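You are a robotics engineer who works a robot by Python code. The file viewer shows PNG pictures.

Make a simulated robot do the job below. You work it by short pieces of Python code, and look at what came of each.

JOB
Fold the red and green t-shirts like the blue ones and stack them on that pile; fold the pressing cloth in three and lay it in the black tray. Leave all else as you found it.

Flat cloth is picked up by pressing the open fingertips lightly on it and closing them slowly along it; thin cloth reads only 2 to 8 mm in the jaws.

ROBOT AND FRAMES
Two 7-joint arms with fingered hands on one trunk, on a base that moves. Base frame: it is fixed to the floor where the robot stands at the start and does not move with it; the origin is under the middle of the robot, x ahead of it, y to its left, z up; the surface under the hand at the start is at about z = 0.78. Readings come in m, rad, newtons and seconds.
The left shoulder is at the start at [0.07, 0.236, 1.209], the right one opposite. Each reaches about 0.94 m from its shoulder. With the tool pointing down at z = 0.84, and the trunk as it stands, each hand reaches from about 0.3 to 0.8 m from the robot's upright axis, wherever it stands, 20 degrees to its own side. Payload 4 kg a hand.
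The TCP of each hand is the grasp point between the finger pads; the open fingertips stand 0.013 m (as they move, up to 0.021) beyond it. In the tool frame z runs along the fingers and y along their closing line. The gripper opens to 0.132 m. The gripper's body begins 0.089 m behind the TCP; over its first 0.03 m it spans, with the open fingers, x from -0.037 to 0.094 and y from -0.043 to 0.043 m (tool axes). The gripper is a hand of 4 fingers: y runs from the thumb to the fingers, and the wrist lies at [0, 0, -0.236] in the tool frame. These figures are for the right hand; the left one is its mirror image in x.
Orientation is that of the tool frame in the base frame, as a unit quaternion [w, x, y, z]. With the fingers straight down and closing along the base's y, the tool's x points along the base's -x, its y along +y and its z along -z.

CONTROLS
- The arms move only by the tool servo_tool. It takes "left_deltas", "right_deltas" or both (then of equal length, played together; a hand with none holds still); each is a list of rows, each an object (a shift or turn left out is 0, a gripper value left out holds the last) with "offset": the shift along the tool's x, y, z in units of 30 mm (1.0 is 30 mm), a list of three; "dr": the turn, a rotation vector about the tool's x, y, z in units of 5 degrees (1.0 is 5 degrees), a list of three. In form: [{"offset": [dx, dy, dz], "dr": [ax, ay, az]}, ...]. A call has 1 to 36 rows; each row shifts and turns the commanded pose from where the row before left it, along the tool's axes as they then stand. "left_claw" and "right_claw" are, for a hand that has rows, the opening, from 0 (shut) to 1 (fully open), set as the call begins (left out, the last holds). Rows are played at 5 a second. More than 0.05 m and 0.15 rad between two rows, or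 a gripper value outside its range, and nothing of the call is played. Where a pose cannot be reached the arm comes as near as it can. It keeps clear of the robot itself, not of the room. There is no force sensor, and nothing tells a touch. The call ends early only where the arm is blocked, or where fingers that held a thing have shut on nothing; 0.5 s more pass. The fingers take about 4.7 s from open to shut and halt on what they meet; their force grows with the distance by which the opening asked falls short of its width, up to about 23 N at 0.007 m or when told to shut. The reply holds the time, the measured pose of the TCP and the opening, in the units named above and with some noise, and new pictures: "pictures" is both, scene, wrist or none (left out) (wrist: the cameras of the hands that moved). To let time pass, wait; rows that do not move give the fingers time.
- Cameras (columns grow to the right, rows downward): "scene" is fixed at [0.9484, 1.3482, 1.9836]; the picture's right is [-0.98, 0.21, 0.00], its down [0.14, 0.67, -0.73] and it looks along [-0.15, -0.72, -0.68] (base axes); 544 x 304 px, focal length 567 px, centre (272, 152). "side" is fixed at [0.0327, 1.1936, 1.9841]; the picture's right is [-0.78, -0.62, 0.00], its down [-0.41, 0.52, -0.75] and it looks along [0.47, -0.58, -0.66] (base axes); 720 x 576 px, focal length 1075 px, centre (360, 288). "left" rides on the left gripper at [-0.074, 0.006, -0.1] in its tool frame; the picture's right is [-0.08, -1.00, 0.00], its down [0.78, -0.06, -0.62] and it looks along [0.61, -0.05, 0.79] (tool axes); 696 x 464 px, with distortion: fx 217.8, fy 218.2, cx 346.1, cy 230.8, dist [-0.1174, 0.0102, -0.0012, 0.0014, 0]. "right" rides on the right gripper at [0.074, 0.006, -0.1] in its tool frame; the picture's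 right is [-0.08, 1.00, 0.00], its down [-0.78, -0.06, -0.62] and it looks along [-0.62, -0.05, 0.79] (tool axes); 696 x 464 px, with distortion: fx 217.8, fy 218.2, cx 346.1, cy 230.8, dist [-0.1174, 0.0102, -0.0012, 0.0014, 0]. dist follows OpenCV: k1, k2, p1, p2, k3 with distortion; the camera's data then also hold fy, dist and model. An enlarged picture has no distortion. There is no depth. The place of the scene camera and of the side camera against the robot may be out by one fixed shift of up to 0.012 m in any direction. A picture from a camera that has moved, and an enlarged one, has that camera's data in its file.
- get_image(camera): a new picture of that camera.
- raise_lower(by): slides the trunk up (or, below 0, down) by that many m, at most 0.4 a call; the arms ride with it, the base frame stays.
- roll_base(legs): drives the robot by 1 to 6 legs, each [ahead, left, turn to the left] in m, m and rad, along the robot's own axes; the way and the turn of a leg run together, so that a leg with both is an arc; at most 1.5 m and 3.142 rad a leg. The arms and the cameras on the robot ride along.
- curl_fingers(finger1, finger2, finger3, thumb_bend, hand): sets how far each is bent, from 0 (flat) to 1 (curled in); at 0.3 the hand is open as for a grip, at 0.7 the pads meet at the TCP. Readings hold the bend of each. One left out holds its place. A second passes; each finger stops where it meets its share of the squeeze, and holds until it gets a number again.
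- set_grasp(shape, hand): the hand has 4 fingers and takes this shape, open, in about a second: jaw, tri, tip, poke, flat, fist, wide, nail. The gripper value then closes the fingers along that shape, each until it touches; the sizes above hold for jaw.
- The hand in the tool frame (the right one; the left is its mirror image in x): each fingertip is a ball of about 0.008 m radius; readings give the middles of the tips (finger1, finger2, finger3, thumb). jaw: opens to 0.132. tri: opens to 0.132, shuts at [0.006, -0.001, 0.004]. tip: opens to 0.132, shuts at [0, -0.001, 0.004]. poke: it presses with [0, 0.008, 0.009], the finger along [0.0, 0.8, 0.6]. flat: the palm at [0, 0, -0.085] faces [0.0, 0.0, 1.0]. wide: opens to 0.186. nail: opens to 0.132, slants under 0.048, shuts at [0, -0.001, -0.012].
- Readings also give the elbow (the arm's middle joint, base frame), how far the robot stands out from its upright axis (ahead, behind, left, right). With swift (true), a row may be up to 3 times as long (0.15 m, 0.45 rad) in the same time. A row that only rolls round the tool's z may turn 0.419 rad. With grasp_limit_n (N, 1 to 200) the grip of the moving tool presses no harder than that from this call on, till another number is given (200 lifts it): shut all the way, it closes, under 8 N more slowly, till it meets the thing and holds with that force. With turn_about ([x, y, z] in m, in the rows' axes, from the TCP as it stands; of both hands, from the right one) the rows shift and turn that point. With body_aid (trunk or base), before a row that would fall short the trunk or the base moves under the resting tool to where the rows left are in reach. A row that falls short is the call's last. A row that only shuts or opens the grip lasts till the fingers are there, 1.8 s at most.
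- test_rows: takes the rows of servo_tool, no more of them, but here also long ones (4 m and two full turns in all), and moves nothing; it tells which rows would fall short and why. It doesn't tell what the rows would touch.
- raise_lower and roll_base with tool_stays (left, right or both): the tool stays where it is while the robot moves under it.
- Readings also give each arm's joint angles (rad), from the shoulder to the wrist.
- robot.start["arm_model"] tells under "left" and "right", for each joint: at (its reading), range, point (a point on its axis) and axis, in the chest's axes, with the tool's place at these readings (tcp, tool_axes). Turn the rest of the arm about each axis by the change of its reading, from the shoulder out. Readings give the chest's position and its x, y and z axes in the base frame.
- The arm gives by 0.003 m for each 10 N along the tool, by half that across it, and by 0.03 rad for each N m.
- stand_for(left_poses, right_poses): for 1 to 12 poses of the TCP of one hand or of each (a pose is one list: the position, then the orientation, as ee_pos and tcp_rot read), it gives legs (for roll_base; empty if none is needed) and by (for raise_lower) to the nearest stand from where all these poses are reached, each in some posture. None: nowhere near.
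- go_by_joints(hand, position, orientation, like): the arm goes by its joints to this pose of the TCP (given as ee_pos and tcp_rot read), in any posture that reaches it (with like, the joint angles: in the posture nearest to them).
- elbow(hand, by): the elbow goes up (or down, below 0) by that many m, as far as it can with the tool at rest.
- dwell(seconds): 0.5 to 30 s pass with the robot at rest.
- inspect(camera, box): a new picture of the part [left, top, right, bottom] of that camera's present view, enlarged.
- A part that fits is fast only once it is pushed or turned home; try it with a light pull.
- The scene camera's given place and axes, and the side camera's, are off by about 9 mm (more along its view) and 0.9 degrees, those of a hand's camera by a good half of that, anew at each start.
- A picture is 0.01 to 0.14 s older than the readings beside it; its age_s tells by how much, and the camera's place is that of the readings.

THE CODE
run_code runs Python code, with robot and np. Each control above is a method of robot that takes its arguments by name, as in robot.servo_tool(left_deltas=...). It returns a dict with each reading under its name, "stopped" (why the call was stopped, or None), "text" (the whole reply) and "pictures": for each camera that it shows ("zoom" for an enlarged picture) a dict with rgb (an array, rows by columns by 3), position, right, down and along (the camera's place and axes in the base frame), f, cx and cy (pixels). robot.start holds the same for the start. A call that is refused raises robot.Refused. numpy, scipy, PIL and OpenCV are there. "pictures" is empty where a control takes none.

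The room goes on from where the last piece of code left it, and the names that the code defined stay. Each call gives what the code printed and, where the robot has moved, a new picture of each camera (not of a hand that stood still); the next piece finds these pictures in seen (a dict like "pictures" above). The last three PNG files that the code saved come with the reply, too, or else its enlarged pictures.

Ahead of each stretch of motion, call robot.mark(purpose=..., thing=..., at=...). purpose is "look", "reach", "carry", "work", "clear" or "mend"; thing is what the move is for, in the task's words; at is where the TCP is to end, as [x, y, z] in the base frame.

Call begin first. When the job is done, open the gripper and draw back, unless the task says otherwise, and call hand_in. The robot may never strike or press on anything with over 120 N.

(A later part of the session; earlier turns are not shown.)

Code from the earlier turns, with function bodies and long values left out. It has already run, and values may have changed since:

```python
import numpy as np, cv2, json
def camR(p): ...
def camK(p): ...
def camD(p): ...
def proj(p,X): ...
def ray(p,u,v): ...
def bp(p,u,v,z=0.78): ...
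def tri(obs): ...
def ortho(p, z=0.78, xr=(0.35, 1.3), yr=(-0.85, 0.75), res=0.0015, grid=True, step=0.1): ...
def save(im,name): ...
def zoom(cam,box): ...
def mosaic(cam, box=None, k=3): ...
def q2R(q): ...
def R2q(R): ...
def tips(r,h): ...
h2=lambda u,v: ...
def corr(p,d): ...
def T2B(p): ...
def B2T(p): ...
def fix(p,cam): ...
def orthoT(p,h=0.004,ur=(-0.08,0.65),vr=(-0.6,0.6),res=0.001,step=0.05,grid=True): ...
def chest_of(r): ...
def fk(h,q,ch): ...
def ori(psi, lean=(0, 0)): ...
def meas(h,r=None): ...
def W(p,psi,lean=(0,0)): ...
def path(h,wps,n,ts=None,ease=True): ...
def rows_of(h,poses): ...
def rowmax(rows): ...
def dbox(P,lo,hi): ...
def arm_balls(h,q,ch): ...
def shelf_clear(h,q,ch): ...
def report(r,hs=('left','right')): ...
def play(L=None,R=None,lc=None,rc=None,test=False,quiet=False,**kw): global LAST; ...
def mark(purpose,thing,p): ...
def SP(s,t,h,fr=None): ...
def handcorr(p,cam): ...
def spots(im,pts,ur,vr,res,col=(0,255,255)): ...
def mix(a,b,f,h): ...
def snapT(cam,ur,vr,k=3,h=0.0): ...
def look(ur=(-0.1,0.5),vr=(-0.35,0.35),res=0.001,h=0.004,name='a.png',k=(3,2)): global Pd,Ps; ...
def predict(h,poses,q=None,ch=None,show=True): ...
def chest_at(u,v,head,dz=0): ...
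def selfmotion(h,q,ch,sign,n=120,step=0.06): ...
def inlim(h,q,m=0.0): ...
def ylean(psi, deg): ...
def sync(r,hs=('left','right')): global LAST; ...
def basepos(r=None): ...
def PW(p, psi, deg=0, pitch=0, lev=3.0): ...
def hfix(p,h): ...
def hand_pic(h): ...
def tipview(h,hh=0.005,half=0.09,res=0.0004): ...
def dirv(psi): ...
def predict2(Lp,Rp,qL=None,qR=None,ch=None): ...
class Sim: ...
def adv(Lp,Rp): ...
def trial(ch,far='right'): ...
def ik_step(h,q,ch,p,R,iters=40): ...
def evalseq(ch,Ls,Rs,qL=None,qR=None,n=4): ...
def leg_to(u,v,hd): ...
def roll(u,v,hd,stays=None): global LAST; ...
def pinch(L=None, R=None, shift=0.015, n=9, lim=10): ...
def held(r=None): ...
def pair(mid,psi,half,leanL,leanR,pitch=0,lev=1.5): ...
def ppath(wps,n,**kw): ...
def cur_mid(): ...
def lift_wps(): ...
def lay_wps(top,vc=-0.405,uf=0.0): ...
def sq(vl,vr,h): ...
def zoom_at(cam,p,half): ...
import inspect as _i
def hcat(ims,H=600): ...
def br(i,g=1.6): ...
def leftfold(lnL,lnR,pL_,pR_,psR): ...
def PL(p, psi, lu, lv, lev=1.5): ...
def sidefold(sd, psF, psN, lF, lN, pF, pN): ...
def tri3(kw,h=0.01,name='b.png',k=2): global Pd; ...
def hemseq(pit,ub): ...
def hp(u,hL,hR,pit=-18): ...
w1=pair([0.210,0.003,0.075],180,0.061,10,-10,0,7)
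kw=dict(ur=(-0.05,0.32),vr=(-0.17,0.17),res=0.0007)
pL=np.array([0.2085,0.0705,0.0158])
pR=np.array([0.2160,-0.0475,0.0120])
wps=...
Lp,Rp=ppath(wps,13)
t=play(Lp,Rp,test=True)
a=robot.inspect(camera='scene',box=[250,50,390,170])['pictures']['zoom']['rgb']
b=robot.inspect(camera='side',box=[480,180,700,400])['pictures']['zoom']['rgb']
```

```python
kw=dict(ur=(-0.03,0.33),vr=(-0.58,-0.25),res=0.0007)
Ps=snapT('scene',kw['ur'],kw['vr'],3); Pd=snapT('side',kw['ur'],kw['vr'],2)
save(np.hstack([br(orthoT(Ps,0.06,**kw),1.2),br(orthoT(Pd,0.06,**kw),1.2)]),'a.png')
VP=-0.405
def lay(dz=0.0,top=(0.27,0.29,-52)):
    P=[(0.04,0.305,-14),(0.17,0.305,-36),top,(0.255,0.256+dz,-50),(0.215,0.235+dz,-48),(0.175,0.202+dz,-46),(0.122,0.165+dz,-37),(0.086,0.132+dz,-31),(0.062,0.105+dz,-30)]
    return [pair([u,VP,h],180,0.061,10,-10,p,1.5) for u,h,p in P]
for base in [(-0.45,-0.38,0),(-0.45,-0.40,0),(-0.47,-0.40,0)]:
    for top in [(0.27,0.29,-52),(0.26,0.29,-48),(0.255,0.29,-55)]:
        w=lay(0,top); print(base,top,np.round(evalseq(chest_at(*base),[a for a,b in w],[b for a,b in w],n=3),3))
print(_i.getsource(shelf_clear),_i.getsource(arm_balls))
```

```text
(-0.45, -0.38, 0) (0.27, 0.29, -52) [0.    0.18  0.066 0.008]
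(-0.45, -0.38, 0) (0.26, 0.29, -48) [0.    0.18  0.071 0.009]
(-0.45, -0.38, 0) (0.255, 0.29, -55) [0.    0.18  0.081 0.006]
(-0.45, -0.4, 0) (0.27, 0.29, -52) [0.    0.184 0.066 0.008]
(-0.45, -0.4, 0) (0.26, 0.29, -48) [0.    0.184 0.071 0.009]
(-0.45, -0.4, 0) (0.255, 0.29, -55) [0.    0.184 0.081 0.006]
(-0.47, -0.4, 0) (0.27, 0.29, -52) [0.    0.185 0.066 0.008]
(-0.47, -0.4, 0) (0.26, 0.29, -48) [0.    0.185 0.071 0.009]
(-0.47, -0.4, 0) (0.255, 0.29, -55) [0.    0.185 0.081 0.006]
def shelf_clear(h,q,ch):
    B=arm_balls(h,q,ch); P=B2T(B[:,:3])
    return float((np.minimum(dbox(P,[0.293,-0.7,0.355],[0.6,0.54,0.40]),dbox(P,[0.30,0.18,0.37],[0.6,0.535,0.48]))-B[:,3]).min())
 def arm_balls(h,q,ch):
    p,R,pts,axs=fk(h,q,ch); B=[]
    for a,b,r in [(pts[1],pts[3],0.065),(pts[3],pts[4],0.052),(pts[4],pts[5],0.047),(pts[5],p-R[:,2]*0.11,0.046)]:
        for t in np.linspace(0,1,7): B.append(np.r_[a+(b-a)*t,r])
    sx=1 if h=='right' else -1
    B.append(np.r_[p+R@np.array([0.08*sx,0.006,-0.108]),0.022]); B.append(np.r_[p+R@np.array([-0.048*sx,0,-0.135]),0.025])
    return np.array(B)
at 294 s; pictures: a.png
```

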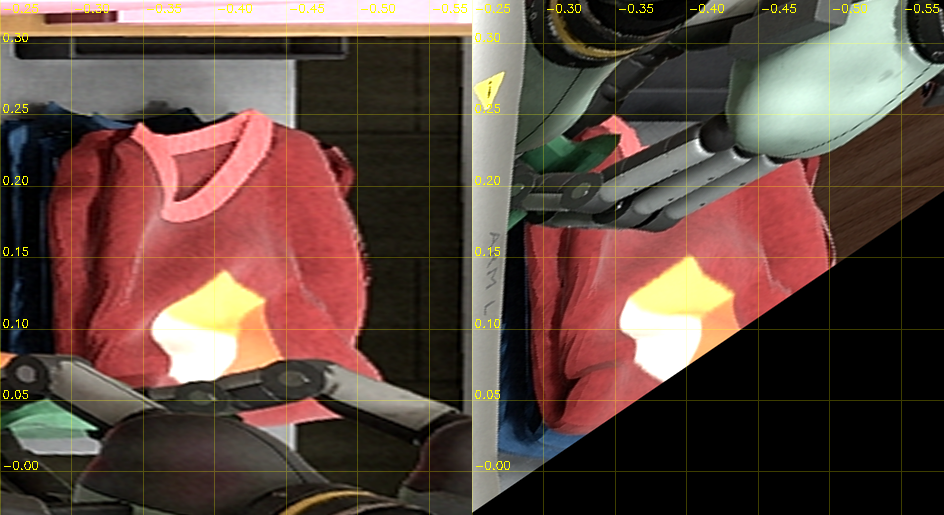

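```python
VP=-0.400
def lp(u,h,p,v=None):
    ln=10/np.cos(np.radians(p))**0.85
    return pair([u,VP if v is None else v,h],180,0.061,ln,-ln,p,1.5)
mark('carry','green t-shirt',[0.25,VP,0.29])
Lp,Rp=ppath([lp(0.095,0.308,-18,-0.005)],4)
predict2(Lp,Rp)
r=play(Lp,Rp,quiet=True)
roll(-0.45,-0.395,0)
print(cur_mid())
Lp,Rp=ppath([lp(0.17,0.305,-36),lp(0.252,0.292,-50)],9)
predict2(Lp,Rp)
t=play(Lp,Rp,test=True)
assert 'every row' in t['text']
r=play(Lp,Rp); held()
a=robot.inspect(camera='scene',box=[225,0,345,90])['pictures']['zoom']
b=robot.inspect(camera='side',box=[560,40,720,260])['pictures']['zoom']
Za,Zb=fix(a,'scene'),fix(b,'side')
save(br(a['rgb'],1.5),'a.png'); save(br(b['rgb'],1.6),'b.png')
```

```text
arm-arm 0.023 @1 | shelf L 0.186 @4 R 0.186 @4 | ikerr 0.000 0.000 [ 2.16  0.53 -1.73  2.01 -1.28  0.25 -0.  ] [ 2.17  0.55 -1.74  2.02 -1.27  0.25 -0.02]
base [-0.4552 -0.4022 -0.8541]
left tcp [ 0.0573 -0.3514  0.3115] err [0. 0. 0.] 0.0deg gap 0.0028 tips h [307.6 303.3 309.2 312.4] shelf 0.225
    q [2.215, 0.52, -1.782, 2.026, -1.229, 0.265, 0.021] elbow [-0.123 -0.023  0.618]
right tcp [ 0.0572 -0.4727  0.3117] err [0. 0. 0.] 0.0deg gap 0.0064 tips h [301.2 303.5 310.  312.2] shelf 0.225
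    q [2.224, 0.541, -1.796, 2.025, -1.223, 0.279, -0.005] elbow [-0.136 -0.793  0.617]
[ 0.0594 -0.412   0.3079]
arm-arm 0.023 @1 | shelf L 0.081 @9 R 0.081 @9 | ikerr 0.000 0.000 [ 2.04  0.5  -1.96  1.81 -0.9  -0.42 -0.18] [ 2.04  0.45 -1.97  1.78 -0.89 -0.4  -0.18]
[array([0.028, 0.084]), array([0.028, 0.084])]
every row is in reach
left fingertips at the last pose, as now bent (base frame): [[0.678, -0.301, 1.07], [0.664, -0.325, 1.061], [0.666, -0.346, 1.072], [0.679, -0.322, 1.079]]
right fingertips at the last pose, as now bent (base frame): [[0.641, -0.463, 1.056], [0.644, -0.44, 1.059], [0.652, -0.42, 1.07], [0.658, -0.448, 1.079]]
left tcp [ 0.2483 -0.3386  0.294 ] err [ 0.1 -0.1  0. ] 0.4deg gap 0.0026 tips h [292.7 283.8 293.9 301.8] shelf 0.084
    q [2.042, 0.503, -1.953, 1.822, -0.918, -0.417, -0.178] elbow [-0.091 -0.028  0.568]
right tcp [ 0.2476 -0.4593  0.2936] err [-0.6  2.2 -0.4] 0.5deg gap 0.0064 tips h [279.8 282.8 292.8 300.6] shelf 0.085
    q [2.044, 0.456, -1.958, 1.796, -0.902, -0.4, -0.173] elbow [-0.094 -0.767  0.571]
left tip-thumb 0.0231 [[-0.0006, 0.0096, 0.0049], [0.0008, -0.0134, 0.0032]]
right tip-thumb 0.0232 [[-0.0004, 0.0107, 0.005], [-0.0004, -0.0124, 0.0031]]
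at 301 s; pictures: scene, right, left, side, a.png, b.png
```

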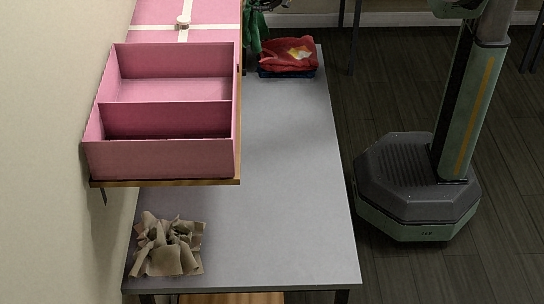

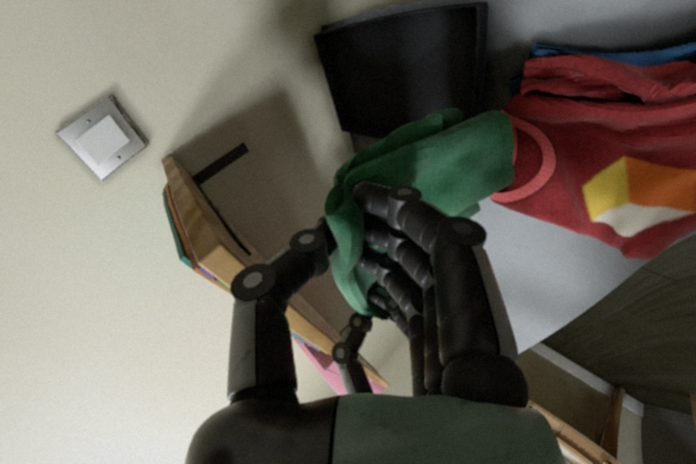

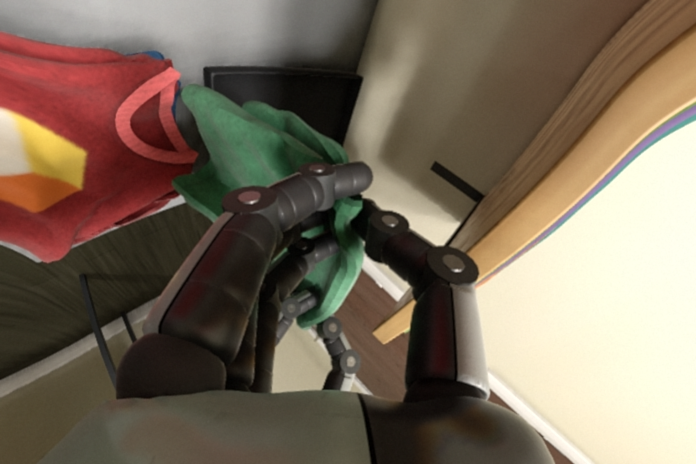

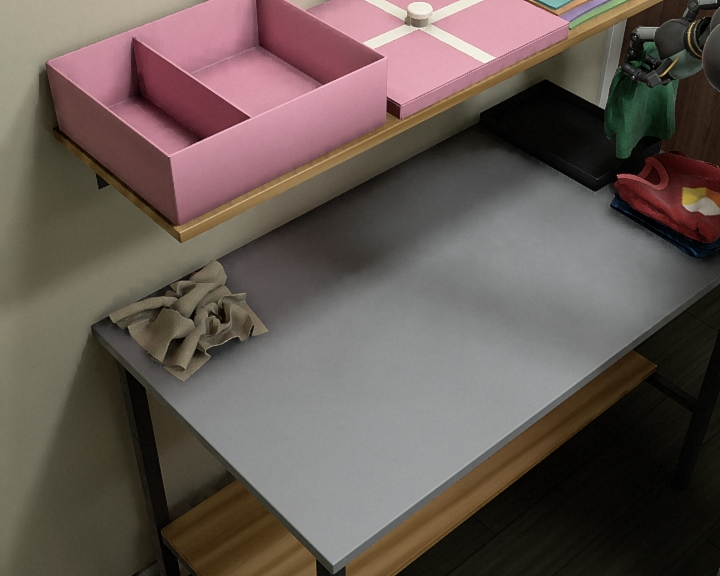

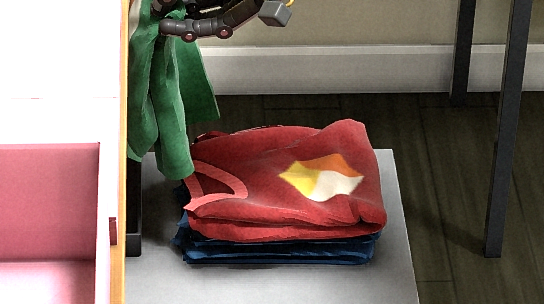

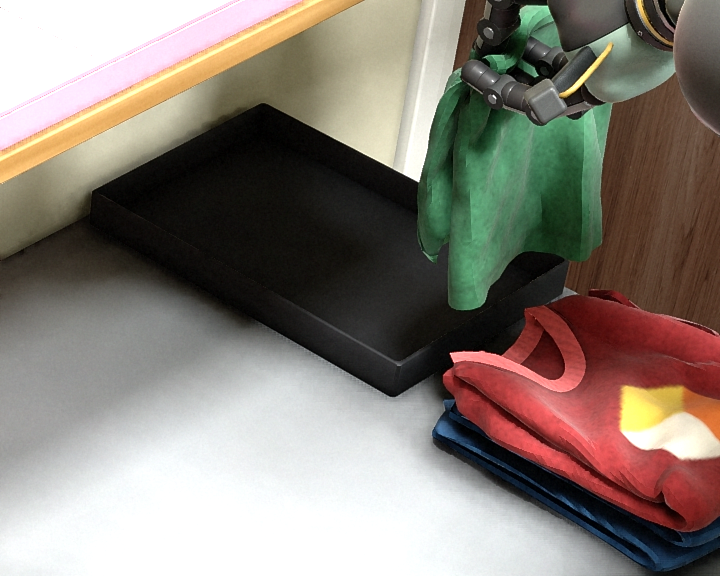

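```python
for n,(s,d) in dict(hemL=((176,178),(467,308)),hemR=((212,120),(592,262)),collL=((137,160),(432,262)),redTipL=((184,207),(451,353)),redTipR=((192,160),(526,310)),redV=((247,196),(567,395)),redNearL=((382,228),(700,522))).items():
    X,e=tri([(Za,*s),(Zb,*d)]); print(n,B2T(X).round(3),np.round(e,4))
Hl,Hr=hand_pic('left'),hand_pic('right')
X,e=tri([(Hl,186,88),(Zb,467,308),(Za,176,178)]); print(B2T(X).round(3),np.round(e,4))
X,e=tri([(Hr,512,116),(Zb,592,262),(Za,212,120)]); print(B2T(X).round(3),np.round(e,4))
```

```text
hemL [ 0.251 -0.352  0.094] [0.0003 0.0003]
hemR [ 0.212 -0.432  0.115] [0.0011 0.0011]
collL [ 0.291 -0.362  0.108] [0.0012 0.0012]
redTipL [ 0.243 -0.331  0.071] [0.0003 0.0003]
redTipR [ 0.233 -0.398  0.083] [0.0021 0.0021]
redV [ 0.175 -0.376  0.053] [0.0012 0.0012]
redNearL [ 0.035 -0.327  0.048] [0.0031 0.0031]
[ 0.242 -0.334  0.104] [0.0096 0.0033 0.0091]
[ 0.219 -0.45   0.104] [0.0073 0.0015 0.0085]
at 302 s; pictures: none, as the robot has not moved
```

```python
mark('carry','green t-shirt',[0.062,VP,0.10])
wps=[lp(0.246,0.260,-49),lp(0.212,0.233,-47),lp(0.172,0.200,-44),lp(0.122,0.162,-37),lp(0.086,0.130,-31),lp(0.064,0.104,-30)]
Lp,Rp=ppath(wps,17)
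predict2(Lp,Rp)
t=play(Lp,Rp,test=True)
assert 'every row' in t['text']
r=play(Lp,Rp); held()
a=robot.inspect(camera='scene',box=[235,10,345,90])['pictures']['zoom']
b=robot.inspect(camera='side',box=[580,110,720,280])['pictures']['zoom']
Za,Zb=fix(a,'scene'),fix(b,'side')
save(br(a['rgb'],1.5),'a.png'); save(br(b['rgb'],1.6),'b.png')
```

```text
arm-arm 0.025 @1 | shelf L 0.081 @1 R 0.081 @1 | ikerr 0.000 0.000 [ 1.84  0.5  -2.06  2.17 -0.97 -0.51  0.06] [ 1.85  0.45 -2.06  2.15 -0.96 -0.49  0.06]
[array([0.02, 0.04]), array([0.02, 0.04])]
every row is in reach
left fingertips at the last pose, as now bent (base frame): [[0.494, -0.271, 0.882], [0.477, -0.293, 0.875], [0.48, -0.316, 0.883], [0.497, -0.294, 0.888]]
right fingertips at the last pose, as now bent (base frame): [[0.454, -0.434, 0.872], [0.456, -0.411, 0.875], [0.465, -0.39, 0.882], [0.476, -0.417, 0.888]]
left tcp [ 0.0617 -0.3381  0.1071] err [ 0.6  0.3 -0.1] 0.3deg gap 0.002 tips h [105.1  97.9 105.2 110.8] shelf 0.279
    q [1.845, 0.497, -2.059, 2.183, -0.986, -0.517, 0.077] elbow [-0.07  -0.029  0.506]
right tcp [ 0.061  -0.4595  0.1076] err [-0.1  2.2  0.4] 0.2deg gap 0.0062 tips h [ 95.1  97.9 105.8 110.8] shelf 0.279
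    q [1.85, 0.457, -2.058, 2.161, -0.969, -0.496, 0.07] elbow [-0.073 -0.77   0.509]
left tip-thumb 0.0245 [[0.0004, 0.0111, 0.0047], [0.0008, -0.0134, 0.0032]]
right tip-thumb 0.0248 [[0.0002, 0.0124, 0.0045], [-0.0004, -0.0124, 0.0031]]
at 306 s; pictures: scene, right, left, side, a.png, b.png
```

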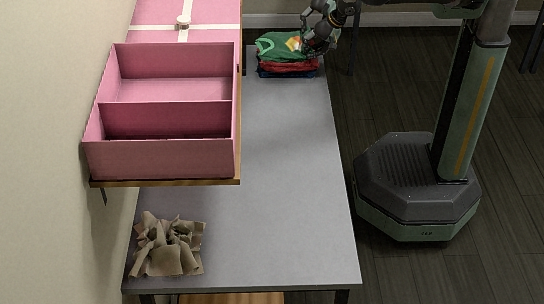

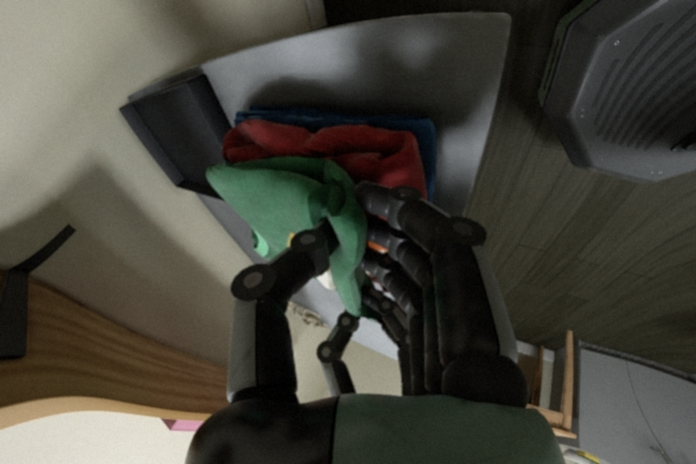

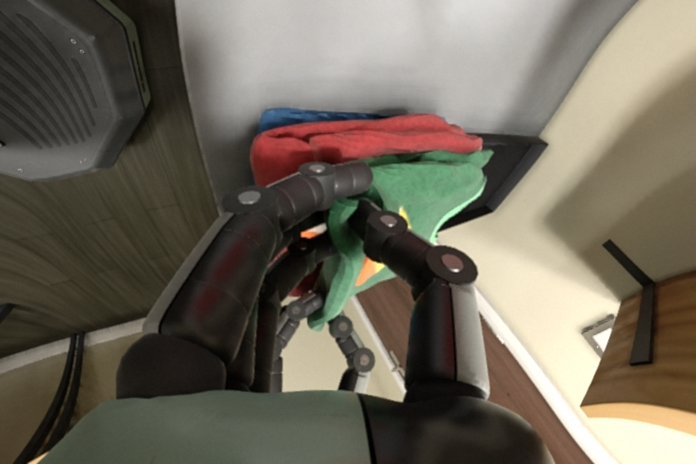

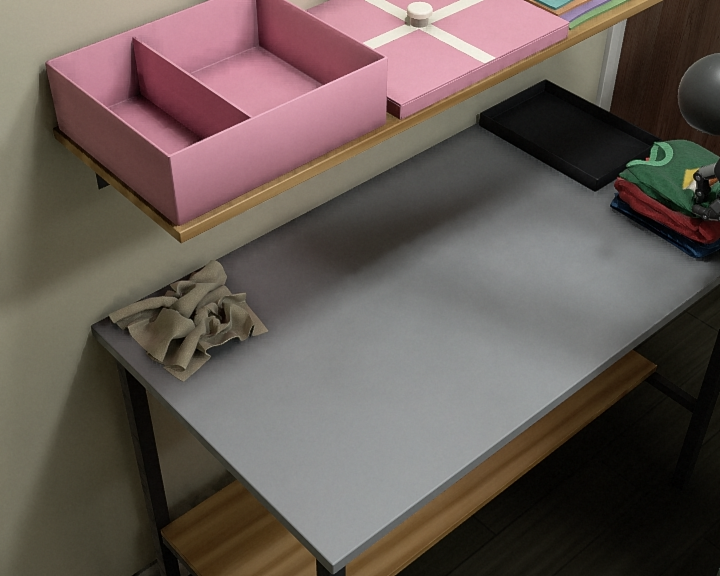

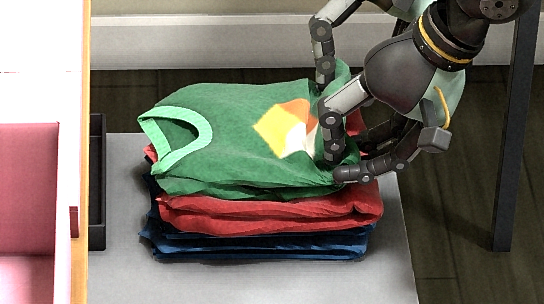

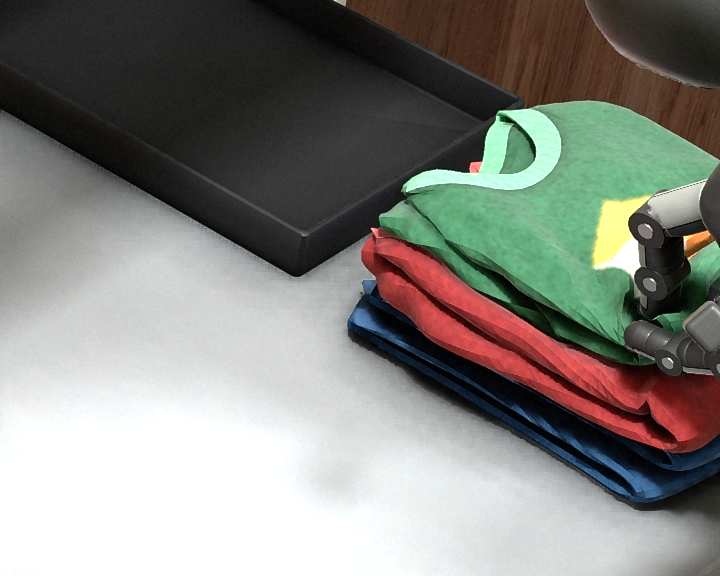

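```python
mark('clear','green t-shirt',[-0.03,VP,0.17])
wps=[lp(0.058,0.097,-31),lp(0.050,0.100,-31),lp(0.028,0.112,-30),lp(-0.005,0.15,-24),lp(-0.02,0.19,-18)]
Lp,Rp=ppath(wps,16,ts=[0,2,6,10,13,16],ease=False)
predict2(Lp,Rp)
t=play(Lp,Rp,test=True)
assert 'every row' in t['text']
r=play(Lp,Rp,lc=0.045,rc=0.045)
a=robot.inspect(camera='scene',box=[235,10,345,90])['pictures']['zoom']
b=robot.inspect(camera='side',box=[580,110,720,280])['pictures']['zoom']
Za,Zb=fix(a,'scene'),fix(b,'side')
save(hcat([br(a['rgb'],1.5),br(b['rgb'],1.6)]),'a.png')
kw=dict(ur=(-0.03,0.33),vr=(-0.58,-0.25),res=0.0007)
save(np.hstack([br(orthoT(hand_pic('left'),0.075,**kw),1.2),br(orthoT(hand_pic('right'),0.075,**kw),1.6)]),'b.png')
```

```text
arm-arm 0.026 @4 | shelf L 0.283 @1 R 0.283 @1 | ikerr 0.000 0.000 [ 2.06  0.55 -1.89  2.36 -1.13 -0.06  0.26] [ 2.06  0.51 -1.89  2.33 -1.12 -0.06  0.26]
[array([0.019, 0.035]), array([0.019, 0.035])]
every row is in reach
left fingertips at the last pose, as now bent (base frame): [[0.412, -0.258, 0.968], [0.393, -0.279, 0.963], [0.397, -0.302, 0.969], [0.415, -0.281, 0.972]]
right fingertips at the last pose, as now bent (base frame): [[0.369, -0.421, 0.96], [0.371, -0.398, 0.963], [0.382, -0.377, 0.969], [0.394, -0.403, 0.971]]
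left tcp [-0.0213 -0.3397  0.1931] err [ 0.8 -1.4 -0.6] 0.3deg gap 0.046 tips h [175.4 179.5 184.5 199.4] shelf 0.308
    q [2.079, 0.543, -1.897, 2.367, -1.121, -0.065, 0.278] elbow [-0.102 -0.015  0.576]
right tcp [-0.022  -0.4624  0.1928] err [ 0.2 -0.7 -0.9] 0.2deg gap 0.0458 tips h [175.7 178.9 182.8 198.7] shelf 0.309
    q [2.068, 0.513, -1.883, 2.349, -1.124, -0.065, 0.267] elbow [-0.105 -0.785  0.576]
at 310 s; pictures: scene, right, left, side, a.png, b.png
```

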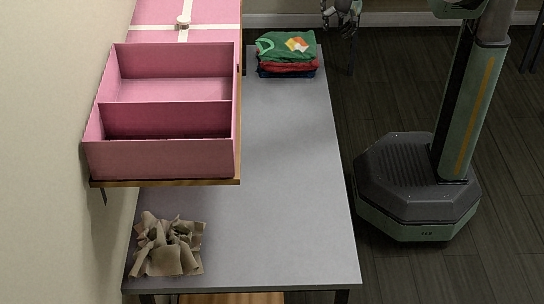

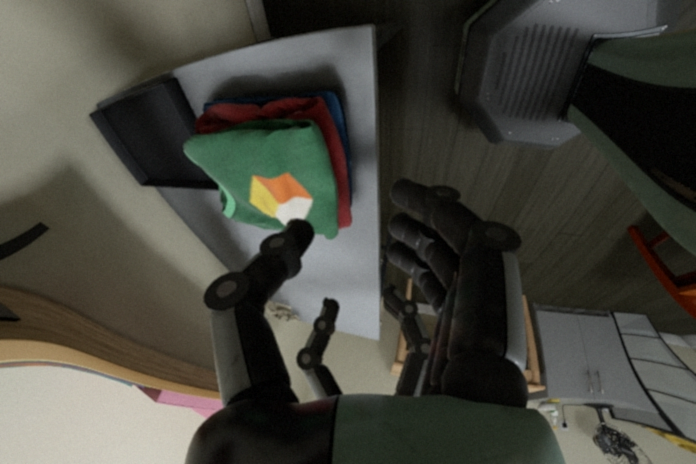

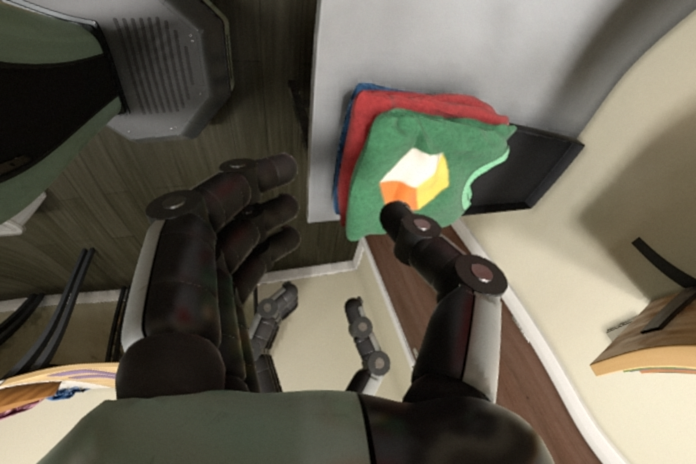

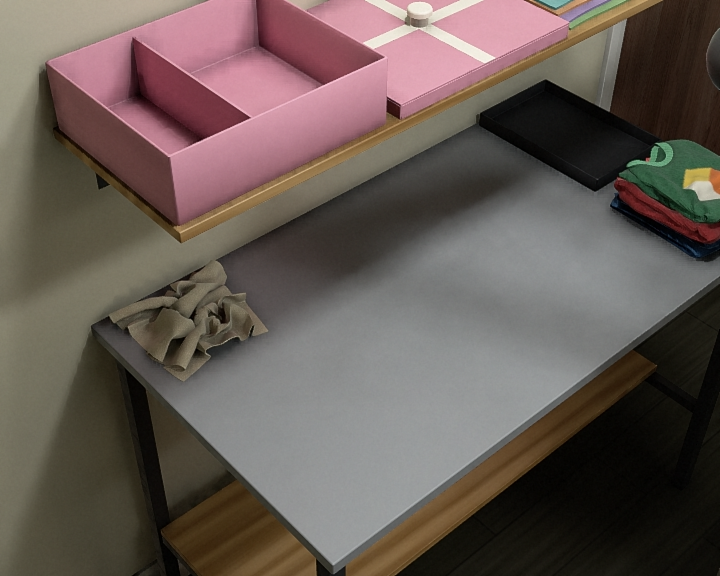

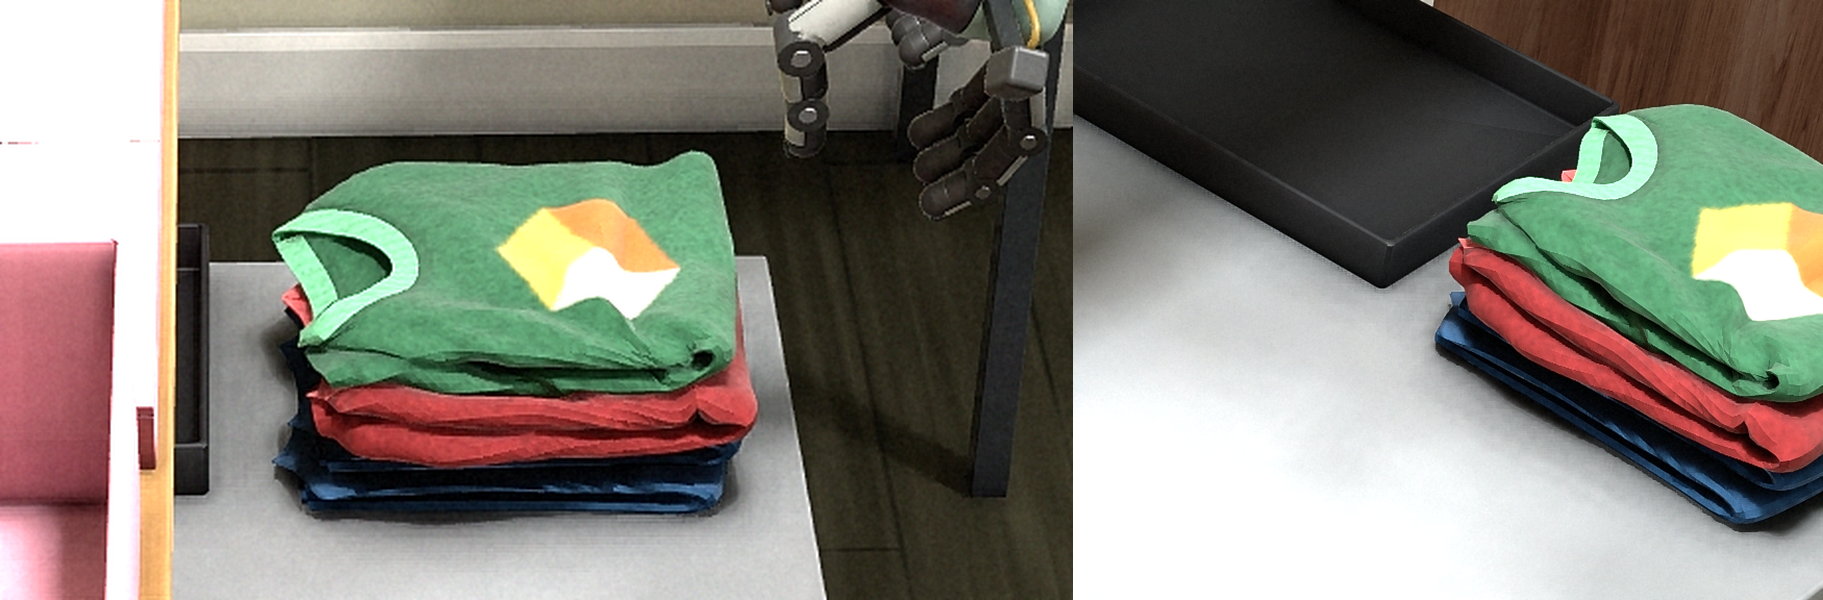

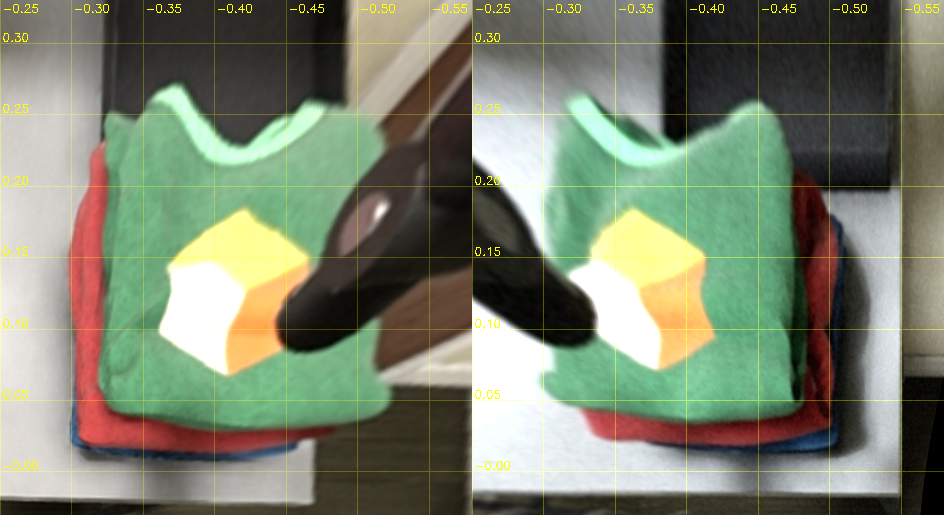

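```python
a=robot.inspect(camera='scene',box=[115,200,225,290])['pictures']['zoom']
b=robot.inspect(camera='side',box=[95,245,285,395])['pictures']['zoom']
Za,Zb=fix(a,'scene'),fix(b,'side')
save(hcat([br(a['rgb'],1.6)],900),'a.png'); save(hcat([br(b['rgb'],1.6)],900),'b.png')
kw=dict(ur=(0.36,0.62),vr=(0.28,0.56),res=0.0004)
save(np.hstack([br(orthoT(Za,0.004,**kw),1.5),br(orthoT(Zb,0.004,**kw),1.5)]),'c.png')
```

```text
at 310 s; pictures: a.png, b.png, c.png
```

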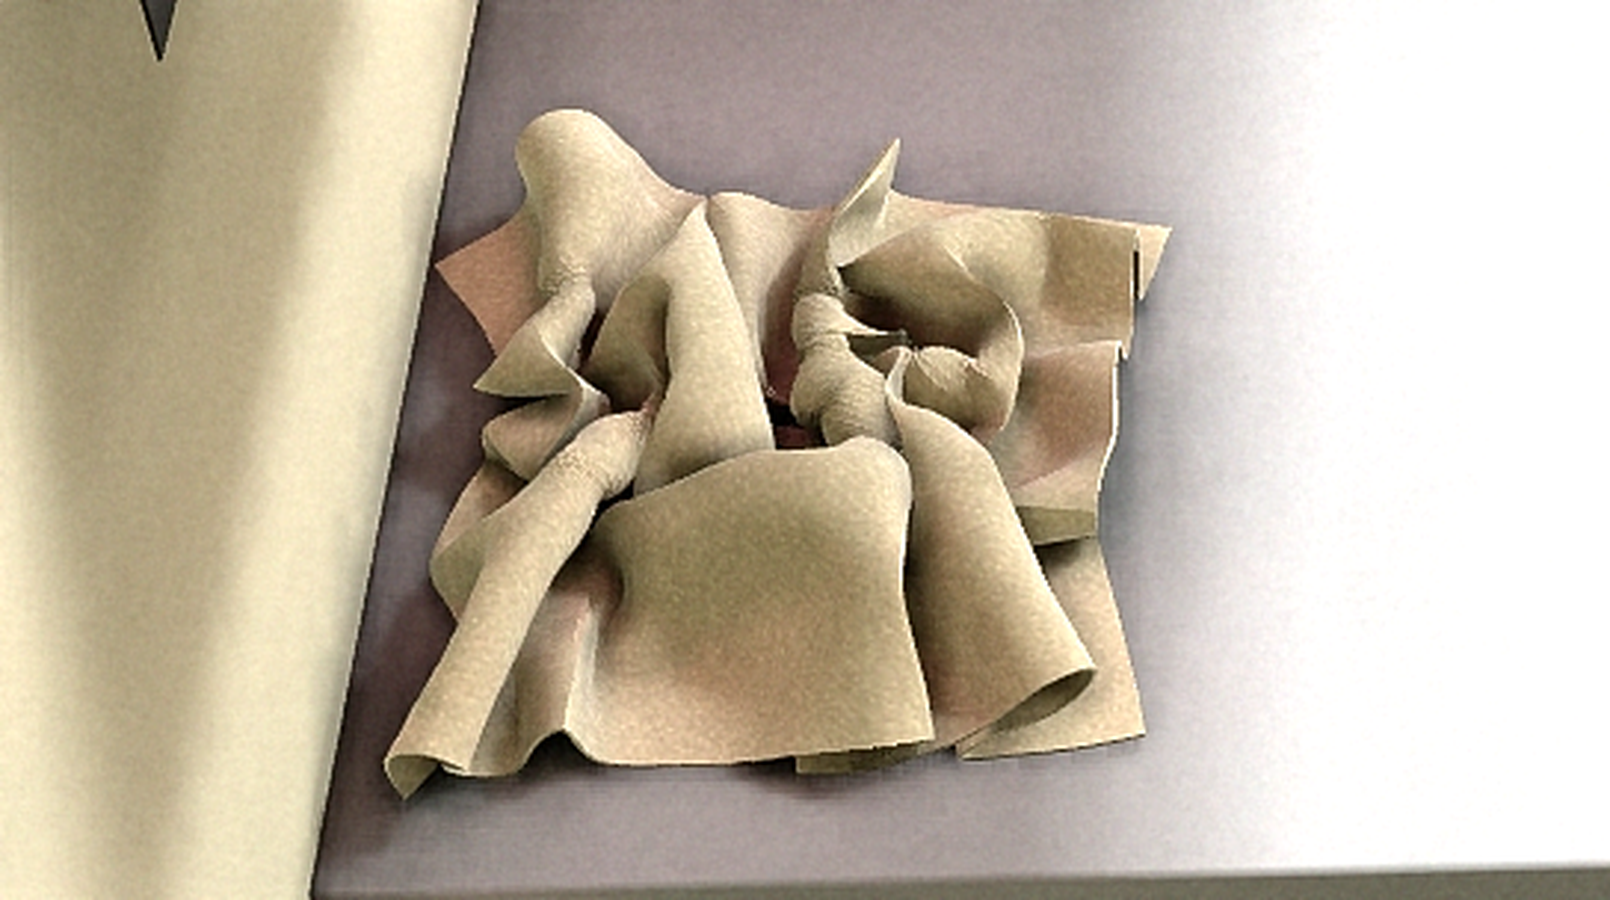

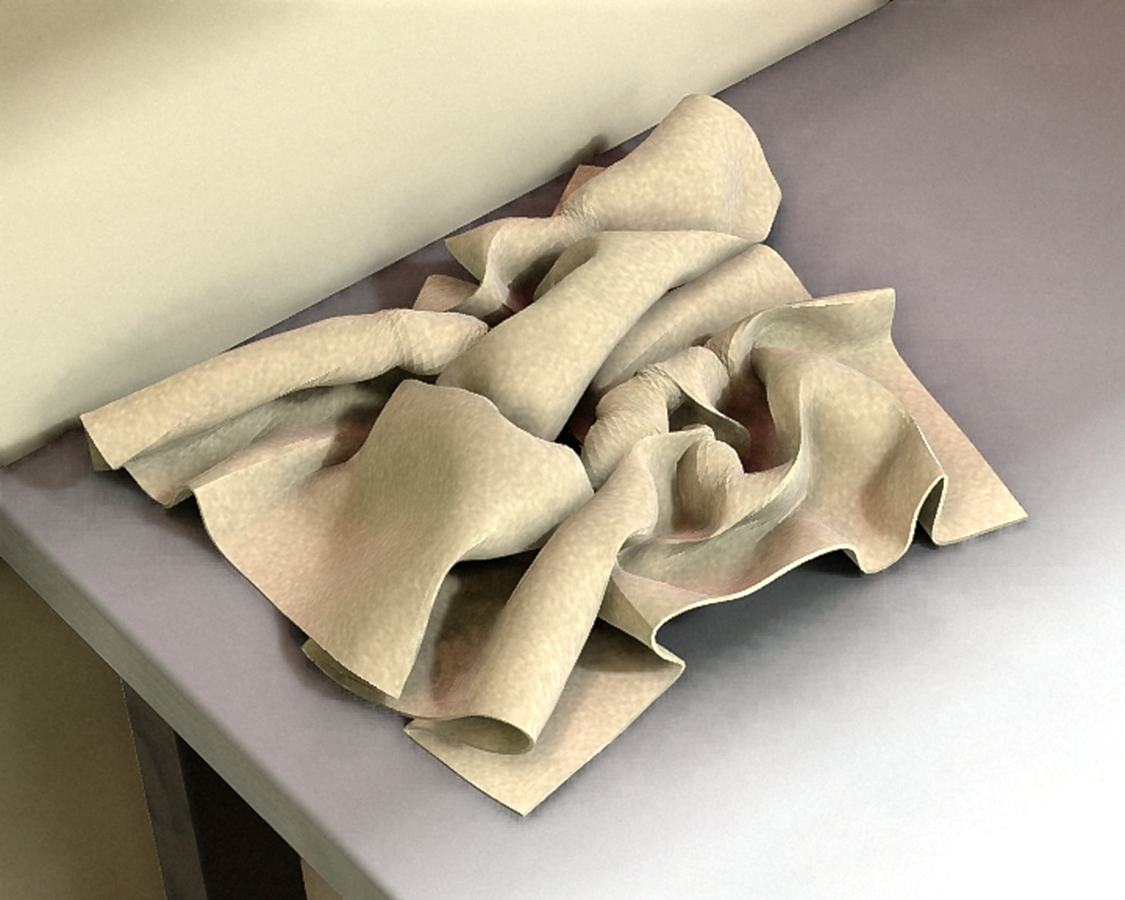

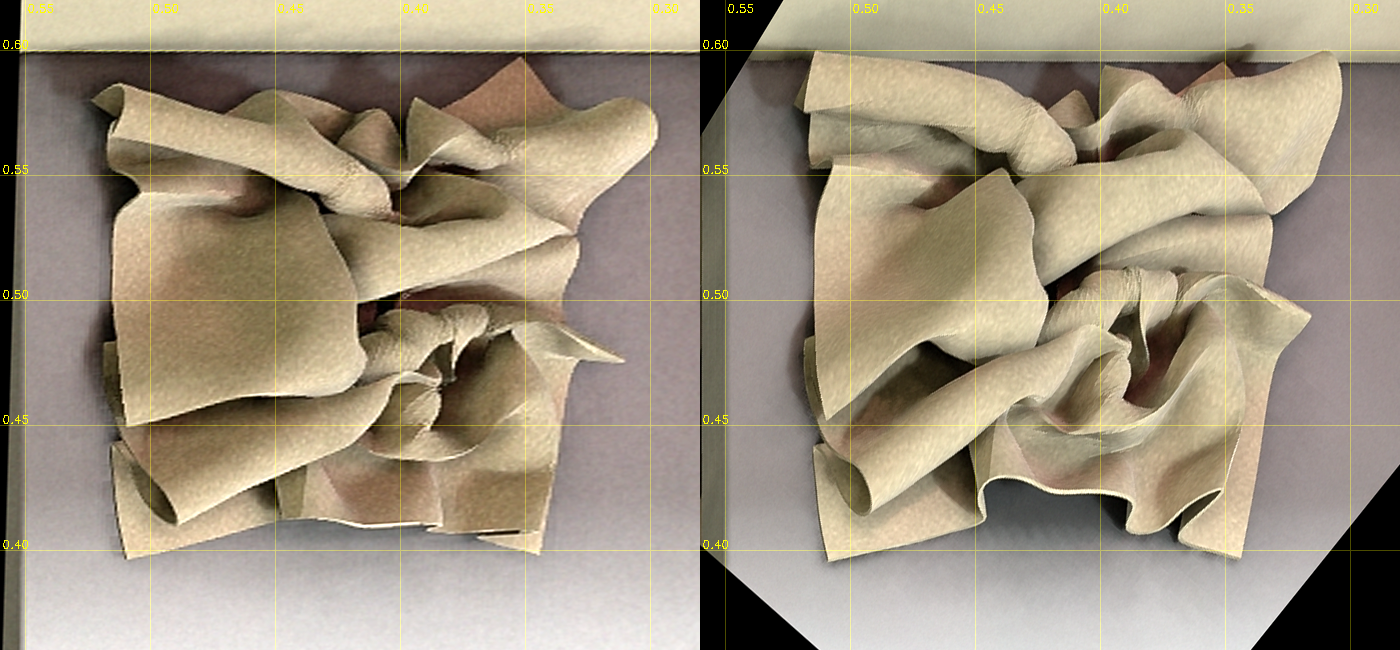

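```python
mark('reach','pressing cloth',[0.33,0.42,0.10])
roll(-0.395,0.41,0)
LAST=robot.curl_fingers(finger3=0.28,hand='left')
LAST=robot.curl_fingers(finger3=0.28,hand='right')
print(LAST['left_fingertips'],LAST['right_fingertips']); print([ (k,LAST[k]) for k in LAST if 'bend' in k])
T3={h:np.array(LAST[h+'_fingertips'][2]) for h in ('left','right')}
def PF(h,p,psi,deg,pitch):
    R=PW(p,psi,deg,pitch,0)[1]; return (T2B(p)-R@T3[h],R)
ch=chest_of(LAST)
for pit in (-44,-48,-52):
    Ls=[PF('left',[0.2,0.465,0.12],180,2,-30),PF('left',[0.385,0.463,0.06],180,2,pit),PF('left',[0.417,0.463,0.01],180,2,pit),PF('left',[0.25,0.45,0.01],180,2,pit+10),PF('left',[0.02,0.42,0.01],180,2,-22)]
    Rs=[PF('right',[0.2,0.35,0.12],180,-2,-30),PF('right',[0.385,0.352,0.06],180,-2,pit),PF('right',[0.413,0.352,0.01],180,-2,pit),PF('right',[0.25,0.28,0.01],180,-2,pit+10),PF('right',[0.02,0.24,0.01],180,-2,-22)]
    print(pit,np.round(evalseq(ch,Ls,Rs),3))
```

```text
base [-0.3958  0.4119  0.1773]
left tcp [0.0348 0.483  0.1932] err [0. 0. 0.] 0.0deg gap 0.046 tips h [175.4 179.5 184.6 199.5] shelf 0.253
    q [2.079, 0.541, -1.895, 2.367, -1.121, -0.065, 0.279] elbow [-0.049  0.805  0.576]
right tcp [0.0358 0.3601 0.1932] err [0. 0. 0.] 0.0deg gap 0.0458 tips h [176.1 179.3 183.2 199.1] shelf 0.252
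    q [2.068, 0.515, -1.883, 2.351, -1.124, -0.065, 0.267] elbow [-0.042  0.035  0.575]
[[-0.0233, 0.0299, 0.0053], [0.0, 0.0312, 0.0052], [0.0228, 0.0632, 0.0066], [-0.0006, -0.0323, 0.0028]] [[0.0238, 0.0293, 0.0048], [0.0004, 0.0305, 0.0055], [-0.0227, 0.0545, 0.0066], [0.0004, -0.0321, 0.0033]]
[('left_bend', [0.56, 0.56, 0.37, 0.56]), ('right_bend', [0.56, 0.56, 0.41, 0.56])]
-44 [0.    0.265 0.02  0.021]
-48 [0.    0.255 0.034 0.021]
-52 [0.    0.241 0.048 0.02 ]
at 317 s; pictures: scene, right, left, side
```

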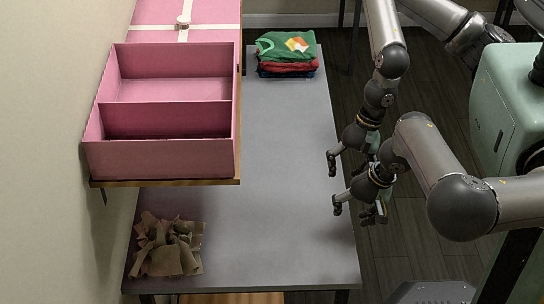

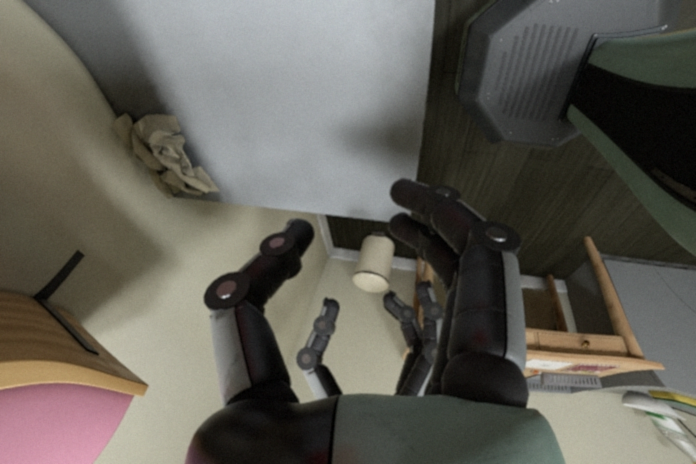

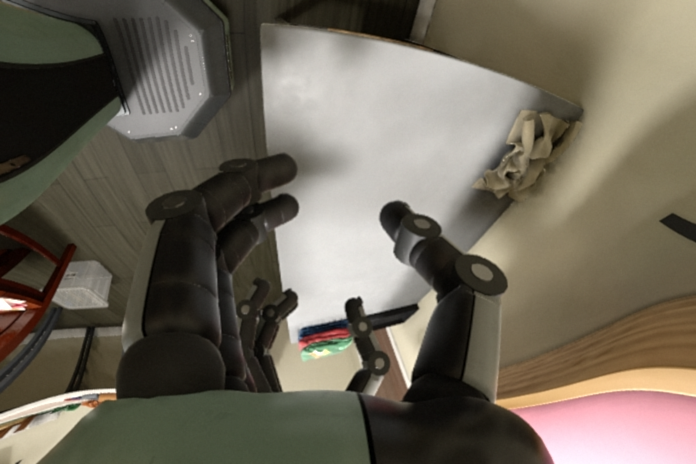

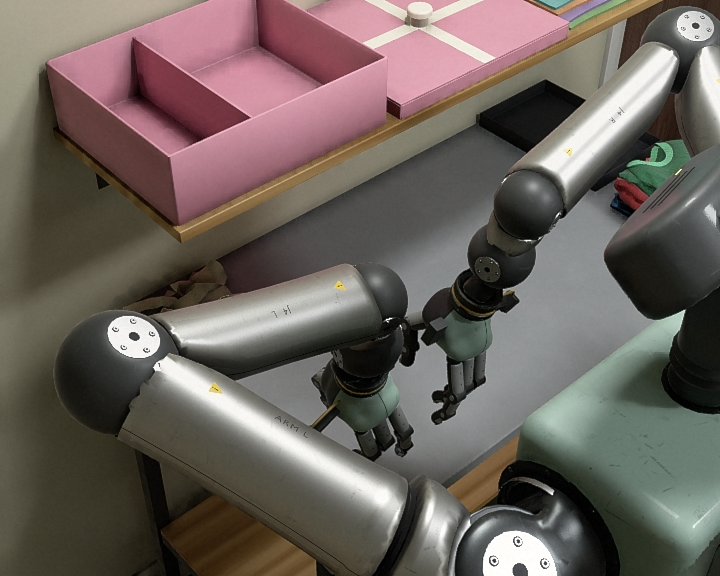

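```python
T3={'left':np.array([0.023,0.077,0.004]),'right':np.array([-0.023,0.077,0.004])}
mark('reach','pressing cloth',[0.43,0.41,0.10])
Lp=path('left',[PF('left',[0.19,0.466,0.105],180,5,-32),PF('left',[0.385,0.464,0.05],180,3,-50)],16,ts=[0,1,2])
Rp=path('right',[PF('right',[0.19,0.35,0.105],180,-5,-32),PF('right',[0.385,0.351,0.05],180,-3,-50)],16,ts=[0,1,2])
predict2(Lp,Rp)
t=play(Lp,Rp,test=True)
assert 'every row' in t['text']
r=play(Lp,Rp)
print(LAST['left_fingertips'],LAST['right_fingertips'],LAST['left_bend'],LAST['right_bend'])
T3={h:np.array(LAST[h+'_fingertips'][2]) for h in ('left','right')}
save(np.hstack([br(tipview('left',0.002),1.5),br(tipview('right',0.002),2.0)]),'a.png')
save(br(robot.inspect(camera='scene',box=[115,190,245,290])['pictures']['zoom']['rgb'],1.6),'b.png')
```

```text
arm-arm 0.028 @1 | shelf L 0.034 @16 R 0.034 @16 | ikerr 0.000 0.000 [ 1.67  0.17 -2.2   1.13 -0.56 -0.4  -0.54] [ 1.67  0.21 -2.19  1.16 -0.55 -0.4  -0.56]
[array([0.034, 0.045]), array([0.035, 0.045])]
every row is in reach
left fingertips at the last pose, as now bent (base frame): [[0.97, 0.49, 0.86], [0.966, 0.467, 0.861], [0.943, 0.447, 0.837], [1.005, 0.464, 0.91]]
right fingertips at the last pose, as now bent (base frame): [[0.937, 0.284, 0.861], [0.94, 0.306, 0.861], [0.93, 0.332, 0.843], [0.978, 0.298, 0.911]]
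left tcp [0.4324 0.4894 0.1102] err [ 0.9 -0.8 -0.1] 0.2deg gap 0.052 tips h [ 82.8  83.   49.7 133. ] shelf 0.033
    q [1.66, 0.194, -2.142, 1.154, -0.588, -0.431, -0.578] elbow [0.019 0.691 0.446]
right tcp [0.4321 0.3238 0.1095] err [ 0.7 -1.  -0.8] 0.2deg gap 0.052 tips h [ 82.8  82.6  49.8 131.9] shelf 0.035
    q [1.682, 0.227, -2.183, 1.19, -0.553, -0.419, -0.564] elbow [0.018 0.127 0.453]
[[-0.0233, 0.0299, 0.0053], [0.0, 0.0312, 0.0052], [0.0231, 0.0776, 0.0037], [-0.0006, -0.0323, 0.0028]] [[0.0238, 0.0293, 0.0048], [0.0004, 0.0305, 0.0055], [-0.0235, 0.0763, 0.0042], [0.0004, -0.0321, 0.0033]] [0.56, 0.56, 0.28, 0.56] [0.56, 0.56, 0.28, 0.56]
at 321 s; pictures: scene, right, left, side, a.png, b.png
```

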